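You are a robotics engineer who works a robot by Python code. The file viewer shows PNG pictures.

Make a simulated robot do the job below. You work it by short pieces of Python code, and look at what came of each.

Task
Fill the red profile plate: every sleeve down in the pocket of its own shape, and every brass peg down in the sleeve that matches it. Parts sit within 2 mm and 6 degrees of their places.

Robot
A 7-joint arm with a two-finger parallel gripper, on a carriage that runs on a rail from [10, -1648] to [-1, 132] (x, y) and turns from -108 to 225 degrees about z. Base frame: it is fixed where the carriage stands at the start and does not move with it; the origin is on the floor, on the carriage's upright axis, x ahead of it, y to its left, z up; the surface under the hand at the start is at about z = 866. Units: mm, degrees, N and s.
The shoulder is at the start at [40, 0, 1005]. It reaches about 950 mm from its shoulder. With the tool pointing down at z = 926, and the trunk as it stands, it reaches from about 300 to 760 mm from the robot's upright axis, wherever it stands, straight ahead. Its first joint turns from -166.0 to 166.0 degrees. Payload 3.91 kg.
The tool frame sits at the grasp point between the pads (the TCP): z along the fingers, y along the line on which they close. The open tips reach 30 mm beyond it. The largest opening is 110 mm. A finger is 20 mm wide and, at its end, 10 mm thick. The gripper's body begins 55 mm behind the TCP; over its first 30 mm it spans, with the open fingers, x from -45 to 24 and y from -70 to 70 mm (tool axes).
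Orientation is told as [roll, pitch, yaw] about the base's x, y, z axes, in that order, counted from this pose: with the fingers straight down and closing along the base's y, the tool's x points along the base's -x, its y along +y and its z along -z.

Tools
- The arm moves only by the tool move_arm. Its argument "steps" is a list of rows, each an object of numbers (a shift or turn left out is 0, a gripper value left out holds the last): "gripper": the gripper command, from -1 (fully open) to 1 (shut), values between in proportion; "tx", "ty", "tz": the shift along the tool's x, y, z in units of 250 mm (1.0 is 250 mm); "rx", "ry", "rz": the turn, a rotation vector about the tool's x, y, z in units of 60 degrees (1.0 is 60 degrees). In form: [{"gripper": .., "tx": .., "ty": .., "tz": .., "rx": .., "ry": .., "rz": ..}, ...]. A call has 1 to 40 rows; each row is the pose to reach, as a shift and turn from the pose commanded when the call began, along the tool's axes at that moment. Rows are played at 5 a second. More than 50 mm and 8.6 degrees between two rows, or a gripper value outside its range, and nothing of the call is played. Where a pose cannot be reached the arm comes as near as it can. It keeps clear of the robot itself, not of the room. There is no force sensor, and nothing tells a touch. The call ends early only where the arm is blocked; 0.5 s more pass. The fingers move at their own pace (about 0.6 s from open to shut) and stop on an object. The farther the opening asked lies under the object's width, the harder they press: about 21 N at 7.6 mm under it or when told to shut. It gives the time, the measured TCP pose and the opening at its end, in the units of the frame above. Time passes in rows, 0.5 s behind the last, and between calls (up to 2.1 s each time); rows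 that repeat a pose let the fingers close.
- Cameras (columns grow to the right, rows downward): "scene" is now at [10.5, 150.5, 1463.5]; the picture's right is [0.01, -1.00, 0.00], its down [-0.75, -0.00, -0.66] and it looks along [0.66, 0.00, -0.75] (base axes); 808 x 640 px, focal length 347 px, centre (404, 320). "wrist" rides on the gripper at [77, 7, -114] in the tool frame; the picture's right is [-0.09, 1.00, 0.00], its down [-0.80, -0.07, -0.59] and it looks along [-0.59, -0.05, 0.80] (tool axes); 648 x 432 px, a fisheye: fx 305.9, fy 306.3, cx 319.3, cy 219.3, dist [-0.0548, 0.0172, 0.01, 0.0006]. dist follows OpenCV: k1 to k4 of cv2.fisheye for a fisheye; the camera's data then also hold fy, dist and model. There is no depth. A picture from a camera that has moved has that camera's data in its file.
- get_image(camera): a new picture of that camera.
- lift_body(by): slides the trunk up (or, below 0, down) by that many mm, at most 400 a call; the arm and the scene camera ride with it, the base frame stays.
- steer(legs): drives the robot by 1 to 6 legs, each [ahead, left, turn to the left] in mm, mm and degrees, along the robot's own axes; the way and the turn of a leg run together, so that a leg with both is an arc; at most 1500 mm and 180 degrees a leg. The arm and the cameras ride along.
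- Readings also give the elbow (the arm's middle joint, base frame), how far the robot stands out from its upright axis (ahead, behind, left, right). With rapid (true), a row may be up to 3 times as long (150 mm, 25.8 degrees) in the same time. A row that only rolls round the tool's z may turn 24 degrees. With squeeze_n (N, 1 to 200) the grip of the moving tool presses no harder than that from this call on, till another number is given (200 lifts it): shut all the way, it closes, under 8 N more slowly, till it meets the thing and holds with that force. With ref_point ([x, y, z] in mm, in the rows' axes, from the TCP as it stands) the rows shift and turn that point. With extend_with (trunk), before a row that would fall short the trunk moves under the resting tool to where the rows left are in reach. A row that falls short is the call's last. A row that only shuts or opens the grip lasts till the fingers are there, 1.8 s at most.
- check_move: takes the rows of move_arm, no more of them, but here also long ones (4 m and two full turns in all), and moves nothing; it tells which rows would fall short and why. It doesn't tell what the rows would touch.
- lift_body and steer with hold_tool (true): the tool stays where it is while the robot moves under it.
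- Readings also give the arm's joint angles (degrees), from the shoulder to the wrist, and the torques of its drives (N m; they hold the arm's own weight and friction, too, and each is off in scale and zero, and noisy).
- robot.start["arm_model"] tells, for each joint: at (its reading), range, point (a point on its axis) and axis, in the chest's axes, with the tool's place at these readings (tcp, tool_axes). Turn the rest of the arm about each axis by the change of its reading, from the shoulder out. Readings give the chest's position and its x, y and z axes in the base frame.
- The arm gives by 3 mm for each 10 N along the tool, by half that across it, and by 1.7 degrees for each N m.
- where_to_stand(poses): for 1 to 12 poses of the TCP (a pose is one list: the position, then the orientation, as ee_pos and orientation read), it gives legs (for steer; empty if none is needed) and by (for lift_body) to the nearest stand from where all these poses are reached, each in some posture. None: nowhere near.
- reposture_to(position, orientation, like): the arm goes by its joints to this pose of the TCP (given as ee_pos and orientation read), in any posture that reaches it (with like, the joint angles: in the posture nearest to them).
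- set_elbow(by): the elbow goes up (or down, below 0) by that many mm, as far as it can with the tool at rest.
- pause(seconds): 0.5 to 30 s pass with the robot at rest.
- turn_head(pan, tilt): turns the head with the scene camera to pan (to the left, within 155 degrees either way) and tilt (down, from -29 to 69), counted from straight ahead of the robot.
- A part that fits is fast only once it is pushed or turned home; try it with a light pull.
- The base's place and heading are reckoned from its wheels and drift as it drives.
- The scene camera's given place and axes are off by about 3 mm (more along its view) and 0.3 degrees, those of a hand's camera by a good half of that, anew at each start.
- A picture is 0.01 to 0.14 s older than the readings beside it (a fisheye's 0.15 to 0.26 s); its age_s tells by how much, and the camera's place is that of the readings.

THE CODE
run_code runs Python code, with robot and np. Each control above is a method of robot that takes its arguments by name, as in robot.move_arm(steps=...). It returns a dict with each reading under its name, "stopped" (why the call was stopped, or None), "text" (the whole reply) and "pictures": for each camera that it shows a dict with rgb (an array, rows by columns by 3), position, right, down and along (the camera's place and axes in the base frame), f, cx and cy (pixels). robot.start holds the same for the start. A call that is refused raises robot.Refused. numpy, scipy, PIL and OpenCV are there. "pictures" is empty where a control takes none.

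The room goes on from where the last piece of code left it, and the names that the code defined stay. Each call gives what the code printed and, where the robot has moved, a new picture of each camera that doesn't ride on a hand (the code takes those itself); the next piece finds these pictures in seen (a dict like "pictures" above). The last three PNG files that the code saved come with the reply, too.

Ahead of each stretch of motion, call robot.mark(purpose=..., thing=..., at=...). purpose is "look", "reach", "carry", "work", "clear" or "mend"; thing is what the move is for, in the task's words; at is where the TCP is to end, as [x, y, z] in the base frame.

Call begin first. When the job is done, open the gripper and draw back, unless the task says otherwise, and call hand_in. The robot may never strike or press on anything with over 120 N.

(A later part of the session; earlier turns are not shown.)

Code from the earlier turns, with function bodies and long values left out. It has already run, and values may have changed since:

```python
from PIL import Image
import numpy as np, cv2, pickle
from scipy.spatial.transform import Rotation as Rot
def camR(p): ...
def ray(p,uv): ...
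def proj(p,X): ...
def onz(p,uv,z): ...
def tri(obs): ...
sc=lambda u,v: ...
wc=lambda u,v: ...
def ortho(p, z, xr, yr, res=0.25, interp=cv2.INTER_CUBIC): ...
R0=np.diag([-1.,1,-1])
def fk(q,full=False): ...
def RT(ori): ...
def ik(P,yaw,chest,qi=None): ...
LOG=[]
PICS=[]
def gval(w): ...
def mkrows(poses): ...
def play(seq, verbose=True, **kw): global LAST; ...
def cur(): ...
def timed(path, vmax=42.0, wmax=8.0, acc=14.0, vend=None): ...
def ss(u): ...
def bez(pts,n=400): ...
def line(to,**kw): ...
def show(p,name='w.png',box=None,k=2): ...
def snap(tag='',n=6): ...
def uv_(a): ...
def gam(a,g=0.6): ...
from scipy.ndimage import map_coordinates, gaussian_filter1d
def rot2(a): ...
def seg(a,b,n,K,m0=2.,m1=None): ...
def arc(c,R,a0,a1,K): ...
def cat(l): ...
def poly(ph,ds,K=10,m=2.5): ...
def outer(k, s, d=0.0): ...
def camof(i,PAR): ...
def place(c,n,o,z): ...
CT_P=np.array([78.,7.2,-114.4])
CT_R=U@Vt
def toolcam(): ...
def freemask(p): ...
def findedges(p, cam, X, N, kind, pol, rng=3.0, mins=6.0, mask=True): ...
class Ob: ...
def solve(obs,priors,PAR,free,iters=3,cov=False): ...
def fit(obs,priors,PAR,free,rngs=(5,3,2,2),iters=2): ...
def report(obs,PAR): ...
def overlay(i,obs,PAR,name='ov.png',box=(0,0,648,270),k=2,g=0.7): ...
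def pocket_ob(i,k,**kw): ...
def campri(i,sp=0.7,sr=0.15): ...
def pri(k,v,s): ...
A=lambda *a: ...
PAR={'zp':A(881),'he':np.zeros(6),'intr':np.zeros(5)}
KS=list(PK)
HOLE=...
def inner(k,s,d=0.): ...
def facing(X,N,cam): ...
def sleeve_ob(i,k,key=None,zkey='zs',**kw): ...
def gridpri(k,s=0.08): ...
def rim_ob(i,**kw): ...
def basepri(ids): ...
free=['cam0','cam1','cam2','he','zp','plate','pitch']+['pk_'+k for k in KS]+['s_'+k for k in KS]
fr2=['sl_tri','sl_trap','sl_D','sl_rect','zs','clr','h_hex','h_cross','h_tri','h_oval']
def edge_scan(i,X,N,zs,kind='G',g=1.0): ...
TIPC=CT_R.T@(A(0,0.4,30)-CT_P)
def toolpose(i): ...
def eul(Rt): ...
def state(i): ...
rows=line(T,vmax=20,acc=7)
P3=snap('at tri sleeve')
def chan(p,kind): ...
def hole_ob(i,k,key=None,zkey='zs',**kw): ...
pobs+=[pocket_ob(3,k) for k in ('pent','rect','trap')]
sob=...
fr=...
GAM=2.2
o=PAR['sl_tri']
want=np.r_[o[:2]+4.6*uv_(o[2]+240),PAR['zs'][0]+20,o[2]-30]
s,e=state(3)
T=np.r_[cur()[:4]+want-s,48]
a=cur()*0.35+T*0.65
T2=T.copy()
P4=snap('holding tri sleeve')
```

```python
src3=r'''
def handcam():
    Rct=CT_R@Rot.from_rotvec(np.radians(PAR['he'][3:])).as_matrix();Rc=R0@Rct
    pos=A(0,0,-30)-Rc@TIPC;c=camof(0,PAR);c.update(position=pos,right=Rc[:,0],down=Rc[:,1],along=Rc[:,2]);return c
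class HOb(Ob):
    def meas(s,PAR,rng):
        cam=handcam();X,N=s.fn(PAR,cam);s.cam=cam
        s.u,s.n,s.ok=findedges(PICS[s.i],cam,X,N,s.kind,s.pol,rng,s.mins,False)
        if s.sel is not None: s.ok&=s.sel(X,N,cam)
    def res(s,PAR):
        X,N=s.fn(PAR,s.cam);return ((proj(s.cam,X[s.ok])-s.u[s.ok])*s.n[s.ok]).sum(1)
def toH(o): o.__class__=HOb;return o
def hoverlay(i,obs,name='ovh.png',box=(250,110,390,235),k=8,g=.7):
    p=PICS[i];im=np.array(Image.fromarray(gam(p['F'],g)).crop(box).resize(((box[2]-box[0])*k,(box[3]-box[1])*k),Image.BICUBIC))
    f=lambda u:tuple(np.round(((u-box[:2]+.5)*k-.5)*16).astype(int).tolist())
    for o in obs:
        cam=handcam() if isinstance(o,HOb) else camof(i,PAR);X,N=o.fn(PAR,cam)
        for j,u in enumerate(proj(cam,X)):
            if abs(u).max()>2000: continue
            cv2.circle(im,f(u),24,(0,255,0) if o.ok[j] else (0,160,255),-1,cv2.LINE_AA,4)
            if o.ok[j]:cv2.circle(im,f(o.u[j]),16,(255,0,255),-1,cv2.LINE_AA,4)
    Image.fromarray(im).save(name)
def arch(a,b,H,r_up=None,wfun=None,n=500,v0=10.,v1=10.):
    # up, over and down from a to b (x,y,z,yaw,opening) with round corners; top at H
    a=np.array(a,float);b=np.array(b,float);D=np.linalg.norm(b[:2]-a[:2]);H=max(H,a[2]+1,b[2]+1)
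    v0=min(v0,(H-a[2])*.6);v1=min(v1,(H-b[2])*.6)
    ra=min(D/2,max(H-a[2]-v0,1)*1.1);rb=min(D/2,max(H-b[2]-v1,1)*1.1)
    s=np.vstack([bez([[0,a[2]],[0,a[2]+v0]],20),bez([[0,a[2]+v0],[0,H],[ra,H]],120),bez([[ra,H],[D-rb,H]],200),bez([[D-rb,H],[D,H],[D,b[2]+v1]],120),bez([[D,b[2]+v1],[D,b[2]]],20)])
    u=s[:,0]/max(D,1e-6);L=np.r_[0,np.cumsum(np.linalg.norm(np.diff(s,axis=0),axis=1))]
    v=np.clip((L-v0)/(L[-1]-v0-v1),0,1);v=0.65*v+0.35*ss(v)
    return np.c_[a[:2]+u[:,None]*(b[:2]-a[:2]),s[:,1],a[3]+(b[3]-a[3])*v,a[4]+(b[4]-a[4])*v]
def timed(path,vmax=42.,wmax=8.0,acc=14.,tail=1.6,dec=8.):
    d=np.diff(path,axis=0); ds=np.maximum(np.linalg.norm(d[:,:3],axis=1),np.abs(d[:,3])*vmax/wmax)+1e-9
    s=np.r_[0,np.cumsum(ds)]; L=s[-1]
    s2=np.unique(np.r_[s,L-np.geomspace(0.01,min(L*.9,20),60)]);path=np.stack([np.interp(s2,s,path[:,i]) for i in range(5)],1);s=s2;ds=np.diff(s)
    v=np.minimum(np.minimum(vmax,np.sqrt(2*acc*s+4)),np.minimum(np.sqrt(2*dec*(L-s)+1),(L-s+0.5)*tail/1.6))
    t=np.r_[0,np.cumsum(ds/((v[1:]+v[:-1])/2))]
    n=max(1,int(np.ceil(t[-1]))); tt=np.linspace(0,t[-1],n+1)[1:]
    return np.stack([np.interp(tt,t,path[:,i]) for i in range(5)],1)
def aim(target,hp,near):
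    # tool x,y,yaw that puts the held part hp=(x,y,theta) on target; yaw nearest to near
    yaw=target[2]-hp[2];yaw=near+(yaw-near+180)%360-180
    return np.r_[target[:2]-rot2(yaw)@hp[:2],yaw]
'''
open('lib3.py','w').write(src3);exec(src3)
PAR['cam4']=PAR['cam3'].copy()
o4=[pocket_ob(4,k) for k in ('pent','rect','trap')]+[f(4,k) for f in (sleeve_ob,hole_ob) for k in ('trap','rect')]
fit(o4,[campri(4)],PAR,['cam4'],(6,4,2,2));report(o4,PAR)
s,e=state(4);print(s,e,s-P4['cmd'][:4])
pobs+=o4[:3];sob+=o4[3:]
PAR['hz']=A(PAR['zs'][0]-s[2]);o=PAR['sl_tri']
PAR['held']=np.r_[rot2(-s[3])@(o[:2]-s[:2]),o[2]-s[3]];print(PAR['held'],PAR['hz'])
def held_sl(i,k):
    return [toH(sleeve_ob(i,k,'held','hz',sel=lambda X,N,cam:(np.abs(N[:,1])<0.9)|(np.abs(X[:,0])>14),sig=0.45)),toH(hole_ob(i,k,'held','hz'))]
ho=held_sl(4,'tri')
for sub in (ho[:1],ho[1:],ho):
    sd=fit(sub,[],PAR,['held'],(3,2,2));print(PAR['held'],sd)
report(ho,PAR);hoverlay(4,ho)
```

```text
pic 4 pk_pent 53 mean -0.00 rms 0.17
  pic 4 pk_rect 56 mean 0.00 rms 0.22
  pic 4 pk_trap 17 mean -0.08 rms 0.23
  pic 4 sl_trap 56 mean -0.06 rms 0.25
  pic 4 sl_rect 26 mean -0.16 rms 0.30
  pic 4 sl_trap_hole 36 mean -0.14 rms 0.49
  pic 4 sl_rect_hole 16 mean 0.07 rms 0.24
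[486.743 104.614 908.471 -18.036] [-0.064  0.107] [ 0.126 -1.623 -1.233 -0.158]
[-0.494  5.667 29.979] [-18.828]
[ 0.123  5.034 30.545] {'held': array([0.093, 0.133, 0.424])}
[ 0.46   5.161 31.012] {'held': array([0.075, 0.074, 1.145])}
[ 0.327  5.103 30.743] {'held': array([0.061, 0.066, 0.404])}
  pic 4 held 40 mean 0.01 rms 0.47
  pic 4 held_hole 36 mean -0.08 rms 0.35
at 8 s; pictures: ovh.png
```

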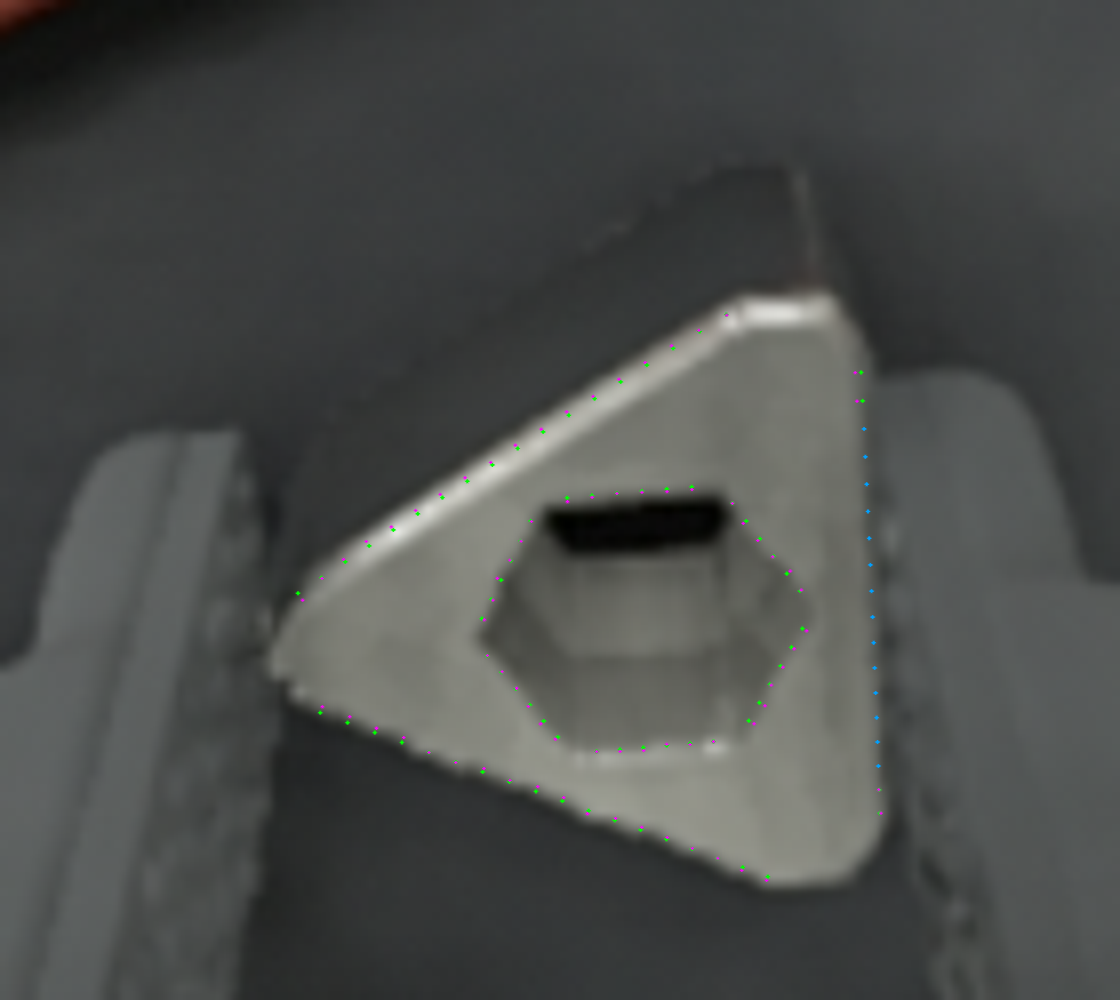

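```python
def plot(curves,name,xr,W=1400,Hh=420,rows=None):
    ims=[]
    for title,cs in curves:
        im=np.full((Hh,W//2,3),255,np.uint8);mx=max(c.max() for l,x,c in cs)*1.05
        for v in np.arange(np.ceil(xr[0]),xr[1]+.01,1.):
            u=int((v-xr[0])/(xr[1]-xr[0])*W//2);cv2.line(im,(u,0),(u,Hh),(0,0,0) if v==0 else (210,210,210),1)
        for j,(l,x,c) in enumerate(cs):
            col=[(220,0,0),(0,150,0),(0,0,220),(200,0,200),(0,160,160),(200,140,0)][j%6]
            cv2.polylines(im,[np.c_[(x-xr[0])/(xr[1]-xr[0])*W/2,Hh-c/mx*Hh].astype(np.int32)],False,col,2,cv2.LINE_AA);cv2.putText(im,l,(5,40+20*j),0,.55,col,1)
        cv2.putText(im,title,(5,18),0,.6,(0,0,0),2);ims.append(im)
    if len(ims)%2: ims.append(ims[0]*0)
    Image.fromarray(np.vstack([np.hstack(ims[j:j+2]) for j in range(0,len(ims),2)])).save(name)
def profs(o,K,kind,cam=None):
    cam=cam or camof(o.i,PAR);X,N=o.fn(PAR,cam);I=chan(PICS[o.i],kind);x=np.arange(-4,4,.05);f=facing(X,N,cam);cs=[]
    for j in range(0,len(X),K):
        u=proj(cam,X[j:j+K,None]+N[j:j+K,None]*x[None,:,None]);cs.append(('f=%.2f'%f[j:j+K].mean(),x,map_coordinates(I,[u[...,1],u[...,0]],order=3).mean(0)))
    return cs
plot([('tri outer 3',profs(sleeve_ob(3,'tri'),18,'G')),('tri hole 3',profs(hole_ob(3,'tri'),6,'G')),('tri outer 2',profs(sleeve_ob(2,'tri'),18,'G')),('trap outer 4',profs(sleeve_ob(4,'trap'),14,'G')),('pent pocket 4',profs(pocket_ob(4,'pent'),11,'R')),('rect pocket 4',profs(pocket_ob(4,'rect'),14,'R'))],'pl.png',(-4,4))
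```

```text
at 8 s; pictures: pl.png
```

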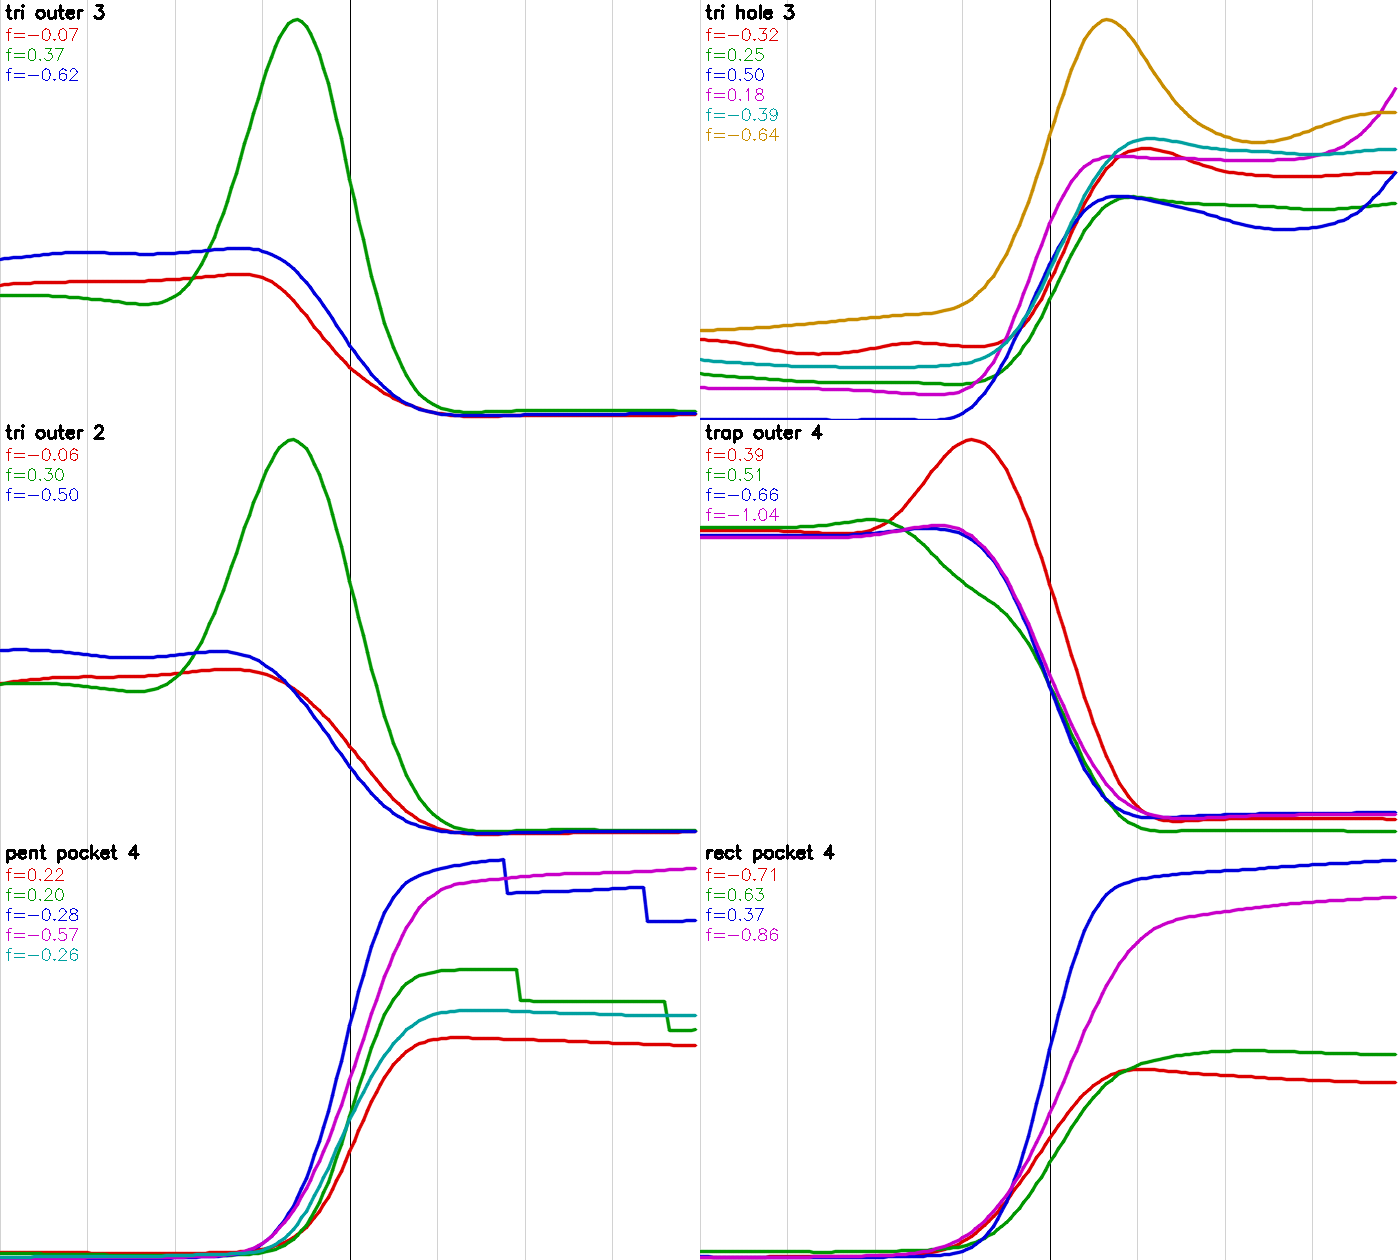

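```python
src4=r'''
def beta(f,P): return 1/(1+np.exp(-(f-P['bet'][0])/P['bet'][1]))
def bevel(X,N,cam,c,P,sgn=1):
    g=sgn*facing(X,N,cam);w=c*np.maximum(1+g,0)
    return X+sgn*N*(-c+beta(g,P)*w)[:,None],N
def sleeve_ob(i,k,key=None,zkey='zs',**kw):
    key=key or 'sl_'+k
    def fn(P,cam):
        return bevel(*place(*outer(k,P['s_'+k],-P['clr'][0]),P[key],P[zkey][0]),cam,P['cs'][0],P)
    return Ob(i,key,fn,['s_'+k,key,zkey,'clr','cs','bet'],'G',-1,**kw)
def hole_ob(i,k,key=None,zkey='zs',**kw):
    key=key or 'sl_'+k;h=HOLE[k]
    def fn(P,cam):
        c,n=inner(h,P['h_'+h]);o=P['ho_'+k];R=rot2(o[2])
        return bevel(*place(c@R.T+o[:2],n@R.T,P[key],P[zkey][0]),cam,P['ch'][0],P,-1)
    return Ob(i,key+'_hole',fn,['h_'+h,key,zkey,'ho_'+k,'ch','bet'],'G',1,**kw)
'''
open('lib4.py','w').write(src4);exec(src4)
PAR.update(cs=A(0.8),ch=A(0.4),bet=A(0.05,0.12))
pairs=[(1,'tri'),(2,'tri'),(0,'tri'),(2,'trap'),(0,'trap'),(1,'D'),(0,'D'),(1,'rect'),(2,'rect'),(3,'tri'),(3,'trap'),(3,'rect'),(4,'trap'),(4,'rect')]
sob=[f(i,k) for f in (sleeve_ob,hole_ob) for i,k in pairs]
fr=free+fr2+['cam3','cam4','ho_D','ho_trap']
def rr(obs):
    r=np.concatenate([o.res(PAR) for o in obs]);return round(float(np.sqrt(np.mean(np.minimum(r**2,0.6)))),3)
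for cs,ch,extra in [(0,0,[]),(0.8,0.4,[]),(0.8,0.4,['bet']),(0.8,0.4,['bet','cs','ch'])]:
    PAR['cs'][0]=cs;PAR['ch'][0]=ch
    sd=fit(sob+pobs,basepri(range(5))+[pri('bet',[0,.12],A(.3,.05))],PAR,fr+extra,(2,2,2))
    print(cs,ch,extra,rr(pobs),rr(sob[:14]),rr(sob[14:]),[(k,PAR[k].copy()) for k in ('zp','zs','clr','bet','cs','ch','sl_tri','ho_trap')])
    s,e=state(4);PAR['hz']=A(PAR['zs'][0]-s[2]);o=PAR['sl_tri'];print('  pred',np.r_[rot2(-s[3])@(o[:2]-s[:2]),o[2]-s[3]],s,e)
    ho=held_sl(4,'tri')
    for sub in (ho[:1],ho[1:],ho):
        sd=fit(sub,[],PAR,['held'],(2,2));print('  ',PAR['held'],rr(sub))
```

```text
0 0 [] 0.195 0.245 0.269 [('zp', array([883.638])), ('zs', array([889.954])), ('clr', array([0.892])), ('bet', array([0.05, 0.12])), ('cs', array([0.])), ('ch', array([0.])), ('sl_tri', array([488.012, 110.408,  11.983])), ('ho_trap', array([-0.22 , -0.522, -0.27 ]))]
  pred [-0.526  5.655 30.018] [486.762 104.868 908.709 -18.036] [-0.082  0.136]
   [ 0.08   5.028 30.589] 0.349
   [ 0.415  5.158 31.028] 0.29
   [ 0.284  5.105 30.781] 0.408
0.8 0.4 [] 0.191 0.224 0.228 [('zp', array([883.564])), ('zs', array([890.567])), ('clr', array([0.738])), ('bet', array([0.05, 0.12])), ('cs', array([0.8])), ('ch', array([0.4])), ('sl_tri', array([488.034, 110.742,  11.984])), ('ho_trap', array([-0.02 , -0.288, -0.209]))]
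  pred [-0.39   5.757 30.016] [486.622 105.147 908.673 -18.032] [-0.078  0.135]
   [ 0.305  5.203 30.667] 0.332
   [ 0.408  5.17  31.064] 0.304
   [ 0.368  5.174 30.755] 0.331
0.8 0.4 ['bet'] 0.191 0.222 0.224 [('zp', array([883.551])), ('zs', array([890.555])), ('clr', array([0.723])), ('bet', array([0.036, 0.17 ])), ('cs', array([0.8])), ('ch', array([0.4])), ('sl_tri', array([487.978, 110.757,  11.959])), ('ho_trap', array([-0.039, -0.312, -0.203]))]
  pred [-0.421  5.733 29.993] [486.603 105.175 908.664 -18.034] [-0.079  0.139]
   [ 0.27   5.157 30.667] 0.338
   [ 0.386  5.166 31.046] 0.29
   [ 0.341  5.158 30.771] 0.33
0.8 0.4 ['bet', 'cs', 'ch'] 0.191 0.22 0.215 [('zp', array([883.502])), ('zs', array([890.281])), ('clr', array([0.672])), ('bet', array([0.218, 0.162])), ('cs', array([0.685])), ('ch', array([0.14])), ('sl_tri', array([487.944, 110.869,  11.963])), ('ho_trap', array([ 0.003, -0.217, -0.241]))]
  pred [-0.456  5.738 30.002] [486.601 105.272 908.657 -18.039] [-0.081  0.136]
   [ 0.266  5.152 30.651] 0.355
   [ 0.312  5.159 31.029] 0.276
   [ 0.294  5.154 30.731] 0.324
at 8 s; pictures: none, as the robot has not moved
```

```python
PAR.update(cs=A(0.75),ch=A(0.3),bet=A(0.1,0.16))
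sd=fit(sob+pobs,basepri(range(5)),PAR,fr,(2,2))
s,e=state(4);PAR['hz']=A(PAR['zs'][0]-s[2]);PAR['ht']=A(0,0)
def tilted(o):
    f0=o.fn
    def fn(P,cam):
        X,N=f0(P,cam);R=Rot.from_rotvec(np.radians([P['ht'][0],P['ht'][1],0])).as_matrix();c=np.r_[P['held'][:2],P['hz']]
        return (X-c)@R.T+c,N
    o.fn=fn;o.deps=list(o.deps)+['ht'];return o
def held_sl(i,k):
    return [tilted(toH(sleeve_ob(i,k,'held','hz',sig=0.4))),tilted(toH(hole_ob(i,k,'held','hz')))]
hz0=PAR['hz'].copy()
for i in (3,4):
  for fr_ in (['held'],['held','ht'],['held','ht','hz']):
    PAR['ht'][:]=0;s_,_=state(i);PAR['hz'][:]=PAR['zs'][0]-s_[2];o=PAR['sl_tri'];PAR['held']=np.r_[rot2(-s_[3])@(o[:2]-s_[:2]),o[2]-s_[3]];pr_=PAR['held'].copy(),PAR['hz'].copy()
    ho=held_sl(i,'tri');sd=fit(ho,[],PAR,fr_,(3,2,2));print(i,pr_,PAR['held'],PAR['hz'],PAR['ht'],rr(ho),sd)
PAR['ht'][:]=0;PAR['hz']=hz0;fit(ho,[],PAR,['held'],(2,2))
ZP=PAR['zp'][0];HS=24.
t=aim(PAR['pk_tri'],PAR['held'],-30);zh=ZP+5+HS-PAR['hz'][0]
T=np.r_[t[:2],zh,t[2],0];print(T,PAR['pk_tri'])
rows=timed(arch(cur(),T,958));print(rows)
robot.mark(purpose='carry',thing='triangle sleeve',at=[float(T[0]),float(T[1]),float(zh-17)])
r=play(rows)
P5=snap('tri sleeve over pocket');show(P5)
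```

```text
3 (array([-0.291,  2.708, 30.54 ]), array([-22.048])) [-0.281  2.672 30.819] [-22.048] [0. 0.] 0.325 {'held': array([0.056, 0.054, 0.315])}
3 (array([-0.291,  2.708, 30.54 ]), array([-22.048])) [-0.294  2.663 30.753] [-22.048] [-0.254  0.284] 0.324 {'held': array([0.062, 0.058, 0.391]), 'ht': array([0.874, 0.537])}
3 (array([-0.291,  2.708, 30.54 ]), array([-22.048])) [ 0.157  2.656 30.716] [-22.866] [-0.303 -0.484] 0.3 {'held': array([0.41 , 0.057, 0.388]), 'ht': array([0.9  , 0.906]), 'hz': array([0.734])}
4 (array([-0.428,  5.742, 30.001]), array([-18.214])) [ 0.326  5.178 30.933] [-18.214] [0. 0.] 0.316 {'held': array([0.056, 0.053, 0.316])}
4 (array([-0.428,  5.742, 30.001]), array([-18.214])) [ 0.375  5.165 31.263] [-18.214] [ 1.642 -0.249] 0.273 {'held': array([0.061, 0.055, 0.365]), 'ht': array([0.828, 0.513])}
4 (array([-0.428,  5.742, 30.001]), array([-18.214])) [ 0.327  5.163 31.266] [-18.13] [ 1.652 -0.165] 0.273 {'held': array([0.398, 0.057, 0.365]), 'ht': array([0.829, 0.841]), 'hz': array([0.688])}
[319.16  144.728 930.75  -30.467   0.   ] [322.067 149.025   0.475]
[[486.617 106.237 918.484 -17.878   0.   ]
 [482.442 107.197 940.234 -18.852   0.   ]
 [453.538 113.84  957.598 -20.985   0.   ]
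 [413.188 123.115 958.    -23.87    0.   ]
 [375.484 131.781 958.    -26.614   0.   ]
 [345.261 138.728 958.    -28.603   0.   ]
 [323.63  143.7   953.542 -29.851   0.   ]
 [319.16  144.728 939.895 -30.467   0.   ]
 [319.16  144.728 933.848 -30.467   0.   ]
 [319.16  144.728 931.592 -30.467   0.   ]
 [319.16  144.728 930.75  -30.467   0.   ]]
t 10.2 rows 11 stop None cmd [319.16 144.73 930.75 -30.47   0.  ] meas [317.9, 143.6, 930.3] [-0.2, -0.2, -30.4] w 38.8 chest z 1005.2
at 10 s; pictures: scene, w.png
```

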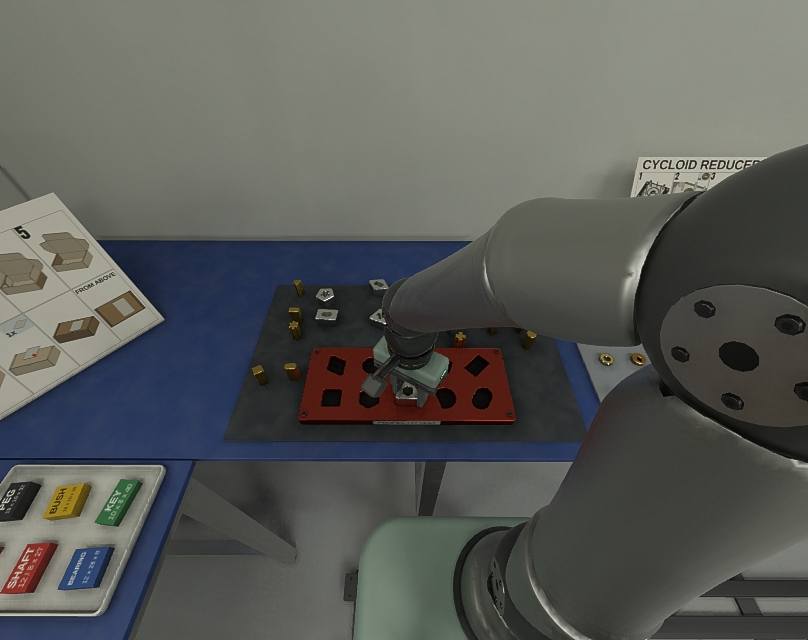

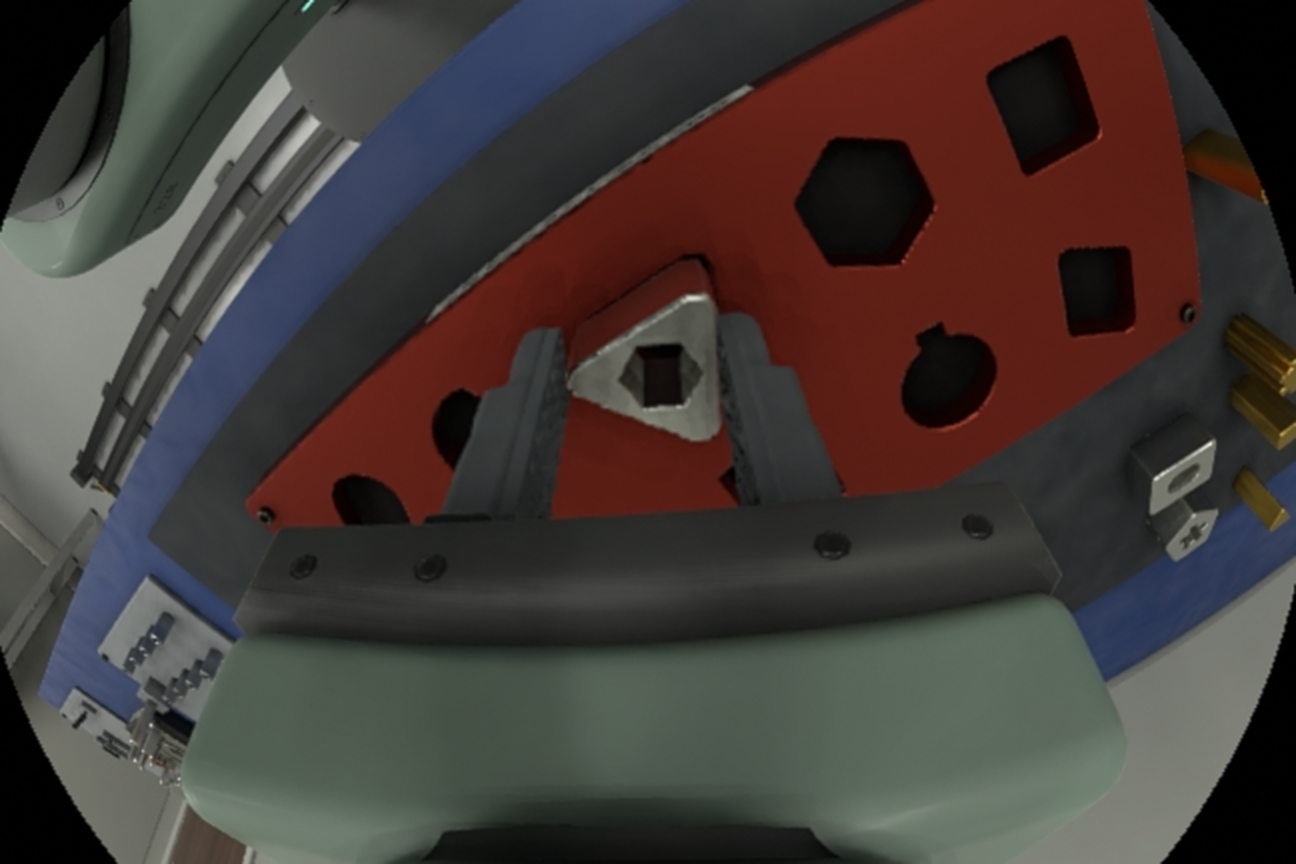

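```python
def newcam(i):
    R=camR(PICS[i]);PAR['cam%d'%i]=np.r_[R@PAR['he'][:3],R@PAR['he'][3:]]
newcam(5)
o5=[pocket_ob(5,k) for k in ('hex','square','key','rhomb','D','oval')]
sd=fit(o5,[campri(5)],PAR,['cam5'],(6,4,2,2));report(o5,PAR);print(sd)
s,e=state(5);print(s,e,s-P5['cmd'][:4])
pobs+=o5;fr+=['cam5']
sd=fit(sob+pobs,basepri(range(6)),PAR,fr,(2,2));report(o5,PAR)
print([(k,PAR[k].copy()) for k in ('zp','zs','clr','pitch','he','plate','pk_tri')])
for i in range(6): s,e=state(i);print(i,s,e,s-PICS[i]['cmd'][:4])
PAR['hz']=A(PAR['zs'][0]-state(4)[0][2])
ho=held_sl(5,'tri');fit(ho,[],PAR,['held'],(3,2,2));print(PAR['held'],PAR['hz'],rr(ho))
def inworld(i,H):
    P,Rt=toolpose(i);return P+(Rt@R0.T)@H
def offset(i,target,h):
    s,e=state(i);b=inworld(i,np.r_[PAR['held'][:2],PAR['hz'][0]-h]);return np.r_[target[:2]-b[:2],b[2],(target[2]-s[3]-PAR['held'][2]+180)%360-180]
print('to go',offset(5,PAR['pk_tri'],HS))
bot=HOb(5,'bottom',lambda P,cam:place(*outer('tri',P['s_tri'],-0.7),P['held'],P['hz'][0]-HS+.75),[],'G',1);bot.ok=np.zeros(54,bool)
pk=pocket_ob(5,'tri');pk.ok=np.ones(54,bool);pk.u=np.zeros((54,2))
hoverlay(5,ho+[bot,pk],k=10,box=(260,110,380,230))
show(P5,'w.png',(260,110,380,230),10)
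```

```text
pic 5 pk_hex 54 mean 0.04 rms 0.27
  pic 5 pk_square 56 mean 0.20 rms 0.24
  pic 5 pk_key 59 mean -0.00 rms 0.29
  pic 5 pk_rhomb 56 mean 0.12 rms 0.29
  pic 5 pk_D 14 mean -0.04 rms 0.16
  pic 5 pk_oval 22 mean 0.15 rms 0.25
{'cam5': array([0.202, 0.201, 0.152, 0.048, 0.072, 0.029])}
[318.12  143.203 930.614 -30.339] [-0.022 -0.14 ] [-1.039 -1.525 -0.136  0.128]
  pic 5 pk_hex 54 mean 0.02 rms 0.22
  pic 5 pk_square 56 mean 0.05 rms 0.13
  pic 5 pk_key 59 mean 0.01 rms 0.23
  pic 5 pk_rhomb 56 mean 0.05 rms 0.23
  pic 5 pk_D 14 mean -0.02 rms 0.15
  pic 5 pk_oval 22 mean 0.12 rms 0.24
[('zp', array([883.322])), ('zs', array([890.257])), ('clr', array([0.712])), ('pitch', array([35.879, 69.846])), ('he', array([ 0.715, -1.152, -0.791, -0.273, -0.018,  0.031])), ('plate', array([357.707, 149.863,   0.373])), ('pk_tri', array([321.825, 149.601,   0.494]))]
0 [ 438.156 -223.543 1204.51     0.113] [-0.099 -0.101] [-1.244  1.457 -0.09   0.013]
1 [ 391.832   76.072 1024.145   -0.099] [-0.517  0.136] [-0.168  1.072 -0.855 -0.199]
2 [484.877 106.99  948.425 -19.856] [-0.032  0.083] [-1.021 -1.058 -3.575  0.144]
3 [487.254 108.76  912.375 -18.559] [-0.058  0.05 ] [-0.287  0.733 -0.008 -0.169]
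4 [486.47  105.827 908.538 -18.021] [-0.083  0.146] [-0.147 -0.41  -1.166 -0.143]
5 [317.845 143.851 930.485 -30.338] [-0.049 -0.18 ] [-1.315 -0.876 -0.265  0.129]
[ 0.452  5.148 30.503] [-18.281] 0.383
to go [  0.962   1.564 888.201   0.33 ]
at 10 s; pictures: ovh.png, w.png
```

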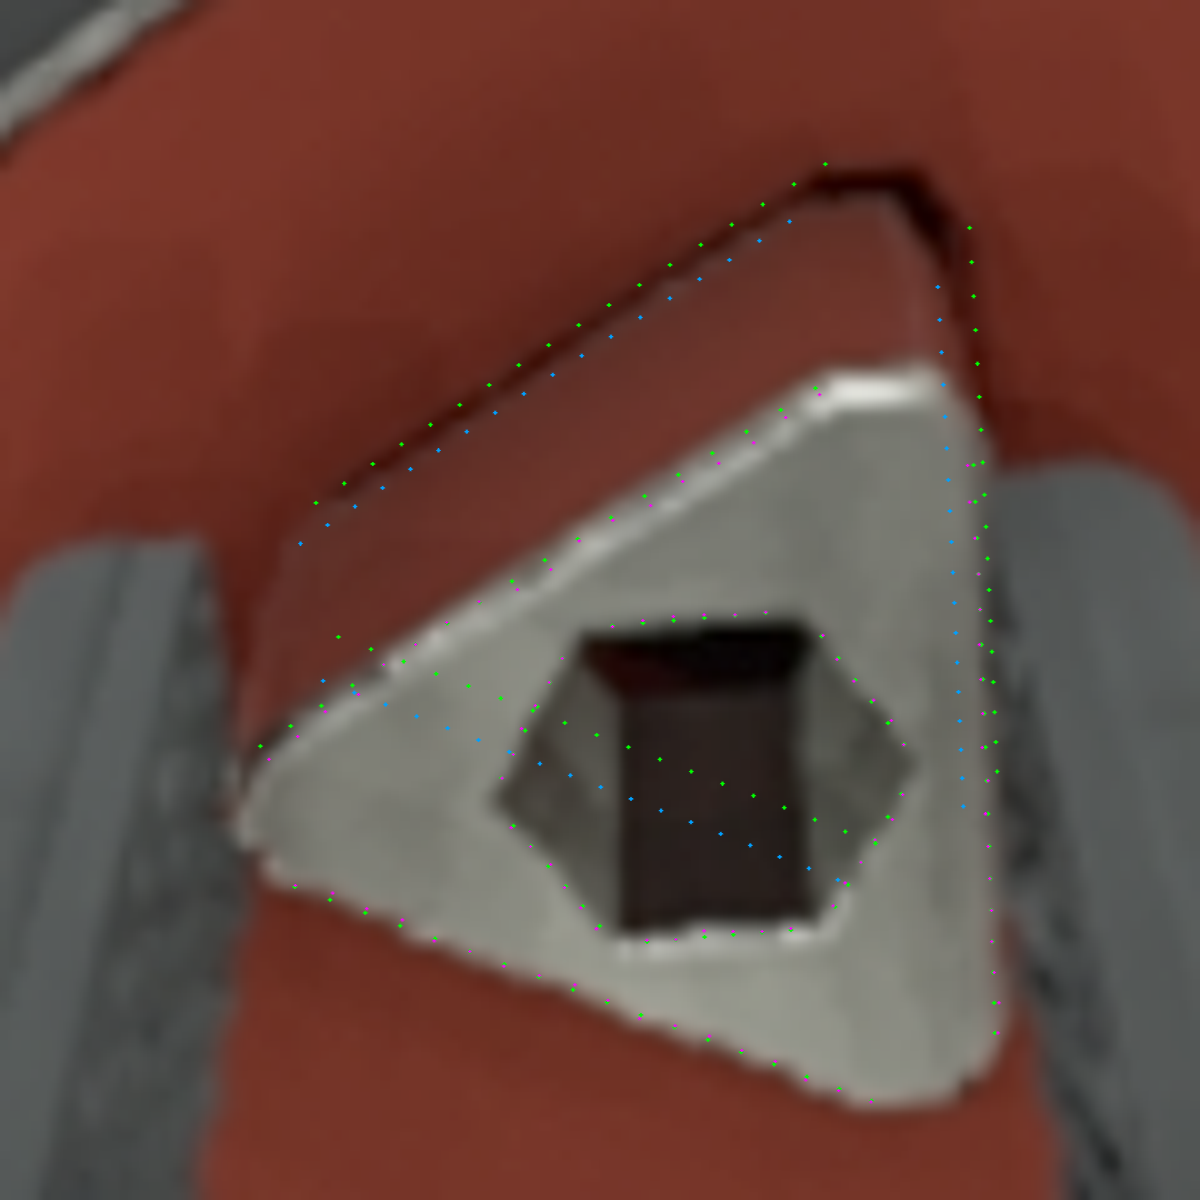

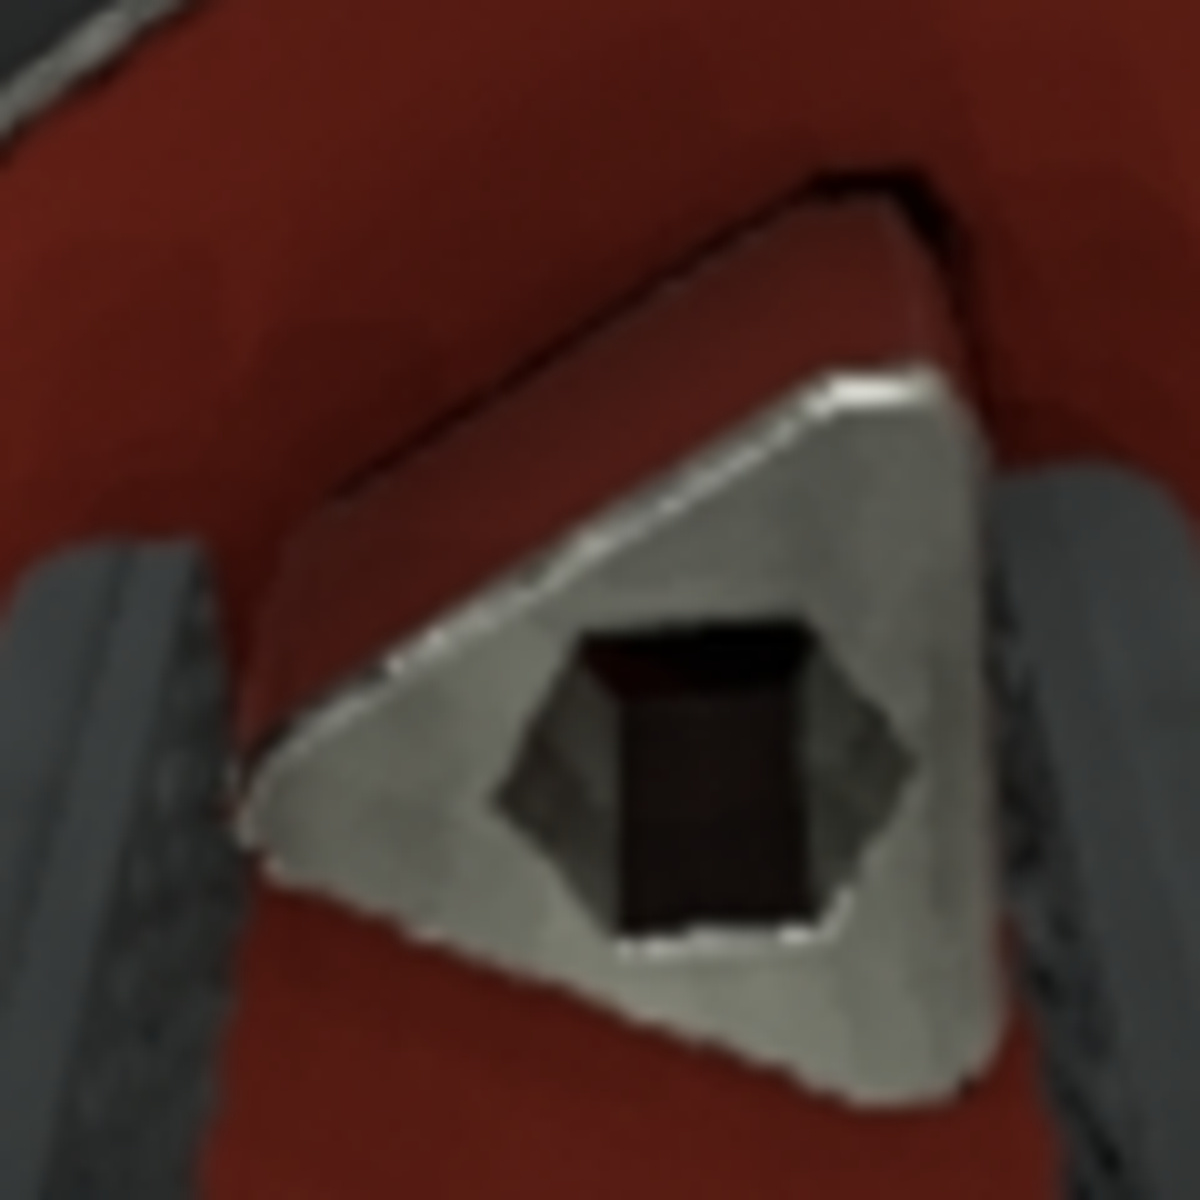

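```python
d=offset(5,PAR['pk_tri'],HS);c=cur();T=c+A(d[0],d[1],-2.9,d[3],0)
r=play([c+(T-c)*u for u in (0.4,0.75,0.95,1)])
P6=snap('tri sleeve at rim');newcam(6)
o6=[pocket_ob(6,k) for k in ('hex','square','key','rhomb','D','oval')]
sd=fit(o6,[campri(6)],PAR,['cam6'],(6,4,2,2));print(rr(o6))
s,e=state(6);print(s,e,s-P6['cmd'][:4])
ho=held_sl(6,'tri');fit(ho,[],PAR,['held'],(3,2,2));print(PAR['held'],PAR['hz'],rr(ho))
print('to go',offset(6,PAR['pk_tri'],HS))
show(P6,'w.png',(260,110,380,230),8)
```

```text
t 11.1 rows 4 stop None cmd [320.12 146.29 927.85 -30.14   0.  ] meas [319.3, 144.7, 928.7] [-0.2, -0.2, -30.4] w 38.8 chest z 1005.2
0.204
[318.951 144.966 928.052 -30.325] [-0.053 -0.164] [-1.171 -1.325  0.202 -0.188]
[ 0.459  5.164 30.594] [-18.281] 0.38
to go [ -0.154   0.436 885.768   0.225]
at 11 s; pictures: scene, w.png
```

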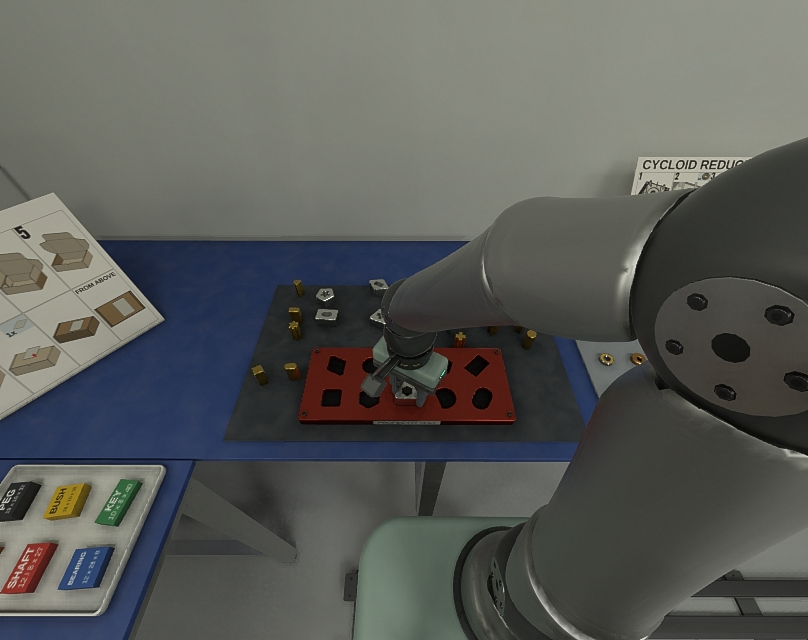

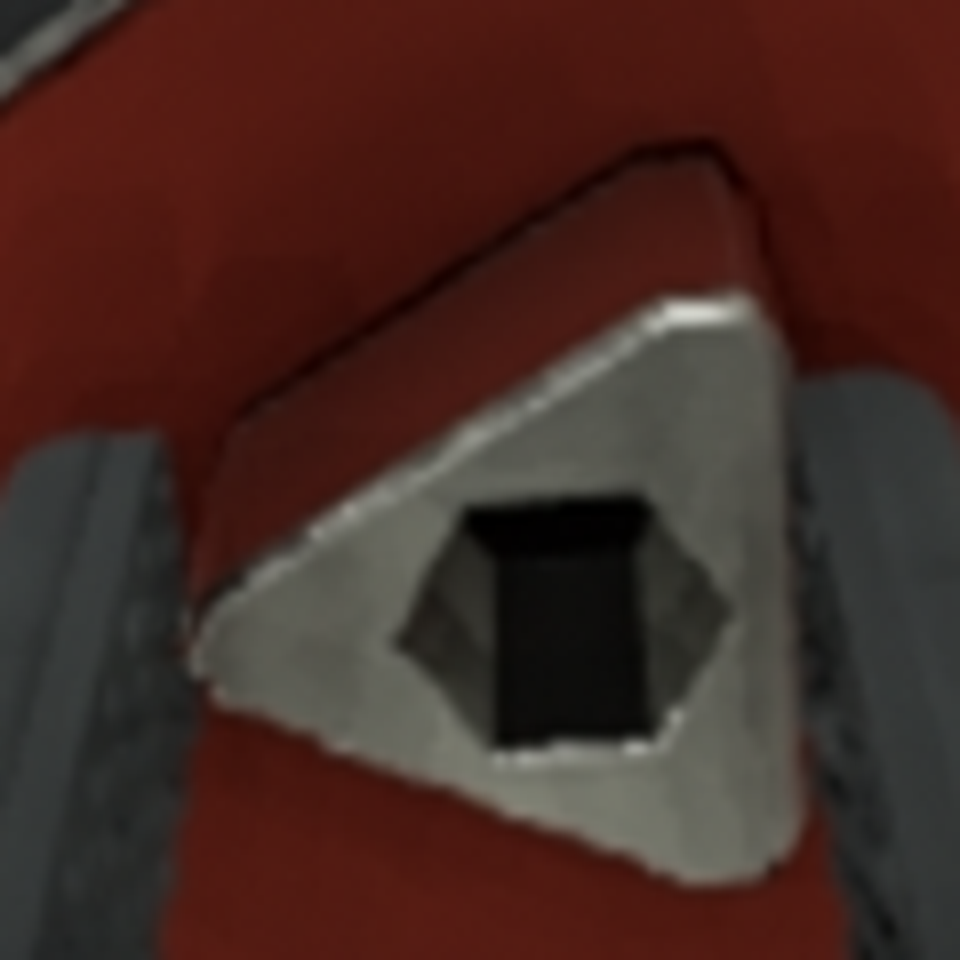

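```python
d=offset(6,PAR['pk_tri'],HS);c=cur();T=c+A(d[0]*.8,d[1]*.8,-6.5,d[3],0)
rows=[]
for u,v in ((0.7,0.15),(1,0.35),(1,0.6),(1,0.85),(1,1)):
    a=c+(T-c)*u;a[2]=c[2]+(T[2]-c[2])*v;rows.append(a)
r=play(rows)
P7=snap('tri sleeve entering');newcam(7)
o7=[pocket_ob(7,k) for k in ('hex','square','key','rhomb','D','oval')]
sd=fit(o7,[campri(7)],PAR,['cam7'],(6,4,2,2));print(rr(o7))
s,e=state(7);print(s,e,s-P7['cmd'][:4])
ho=held_sl(7,'tri');fit(ho,[],PAR,['held'],(3,2,2));print(PAR['held'],PAR['hz'],rr(ho))
print('to go',offset(7,PAR['pk_tri'],HS))
show(P7,'w.png',(260,110,380,230),8)
print(LOG[-2][1]['joint torques'],LOG[-1][1]['joint torques'])
```

```text
t 12.4 rows 5 stop None cmd [320.   146.64 921.35 -29.91   0.  ] meas [319.3, 147.4, 921.1] [-0.2, -0.2, -29.9] w 38.8 chest z 1005.2
0.203
[318.998 145.743 921.259 -29.858] [-0.329 -0.091] [-1.001 -0.898 -0.091  0.055]
[ 0.457  5.13  30.584] [-18.281] 0.371
to go [ -0.104  -0.292 878.951  -0.232]
[0.63, -8.26, -0.71, -6.02, 0.14, -0.16, -0.34] [-0.37, -9.61, 0.14, -6.64, 0.59, -0.81, -0.28]
at 12 s; pictures: scene, w.png
```

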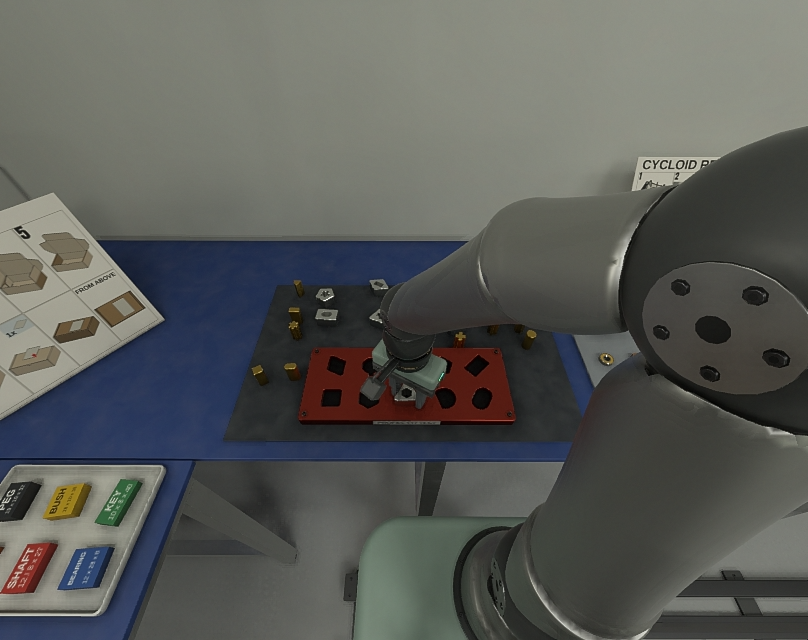

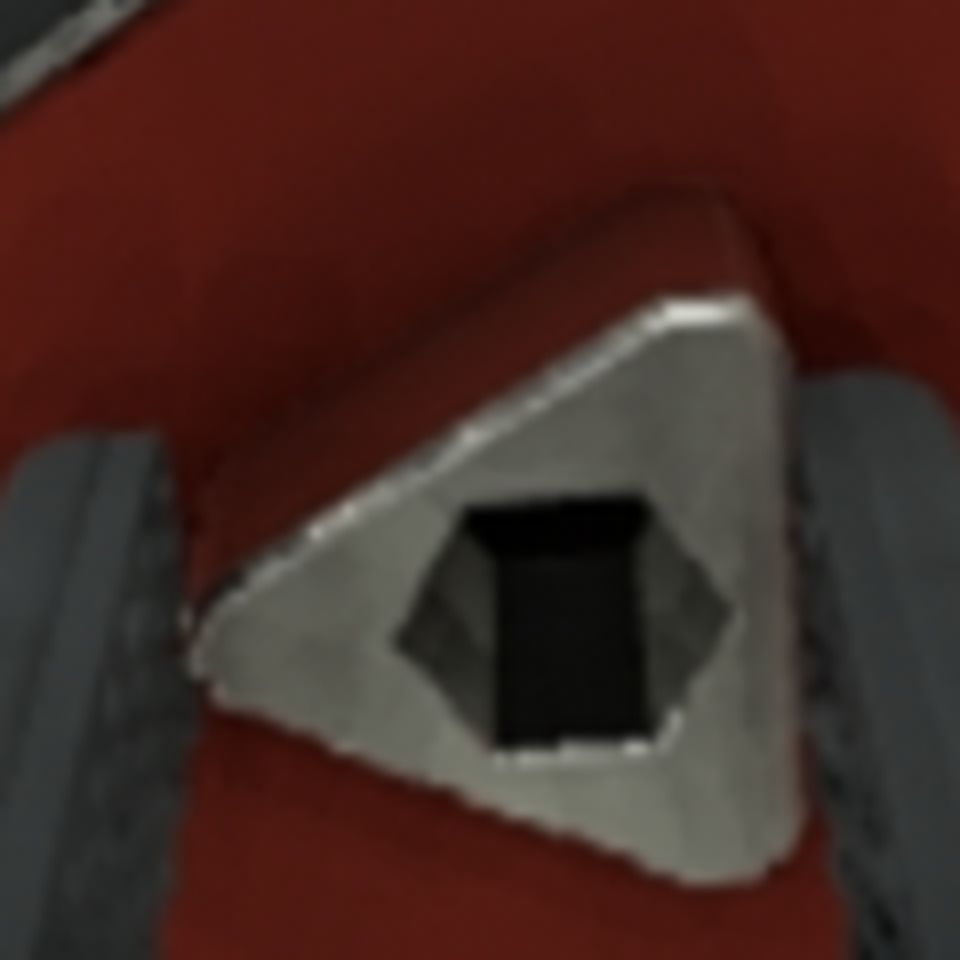

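```python
c=cur();T=c+A(0,-0.2,-7.0,0,0)
rows=[c+(T-c)*u for u in (0.35,0.75,1,1)];a=T.copy();a[4]=50
r=play(rows+[a])
P8=snap('tri sleeve let go');newcam(8)
o8=[pocket_ob(8,k) for k in ('hex','square','key','rhomb','D','oval')]
sd=fit(o8,[campri(8)],PAR,['cam8'],(6,4,2,2));print(rr(o8))
s,e=state(8);print(s,e,s-P8['cmd'][:4])
PAR['in_tri']=PAR['pk_tri'].copy();PAR['zi']=A(895.5)
so=[sleeve_ob(8,'tri','in_tri','zi'),hole_ob(8,'tri','in_tri','zi')]
sd=fit(so,[],PAR,['in_tri','zi'],(4,2,2));print(PAR['in_tri'],PAR['pk_tri'],PAR['zi'],sd,rr(so))
hoverlay(8,so)
```

```text
t 13.7 rows 5 stop None cmd [320.   146.44 914.35 -29.91  50.  ] meas [319.9, 145.9, 912.8] [-0.1, 0.0, -29.9] w 50.1 chest z 1005.1
0.219
[320.374 145.884 913.357 -29.815] [-0.095  0.043] [ 0.375 -0.557 -0.993  0.098]
[322.619 149.541  -0.448] [321.825 149.601   0.494] [896.857] {'in_tri': array([0.192, 0.117, 0.255]), 'zi': array([0.363])} 0.378
at 14 s; pictures: scene, ovh.png
```

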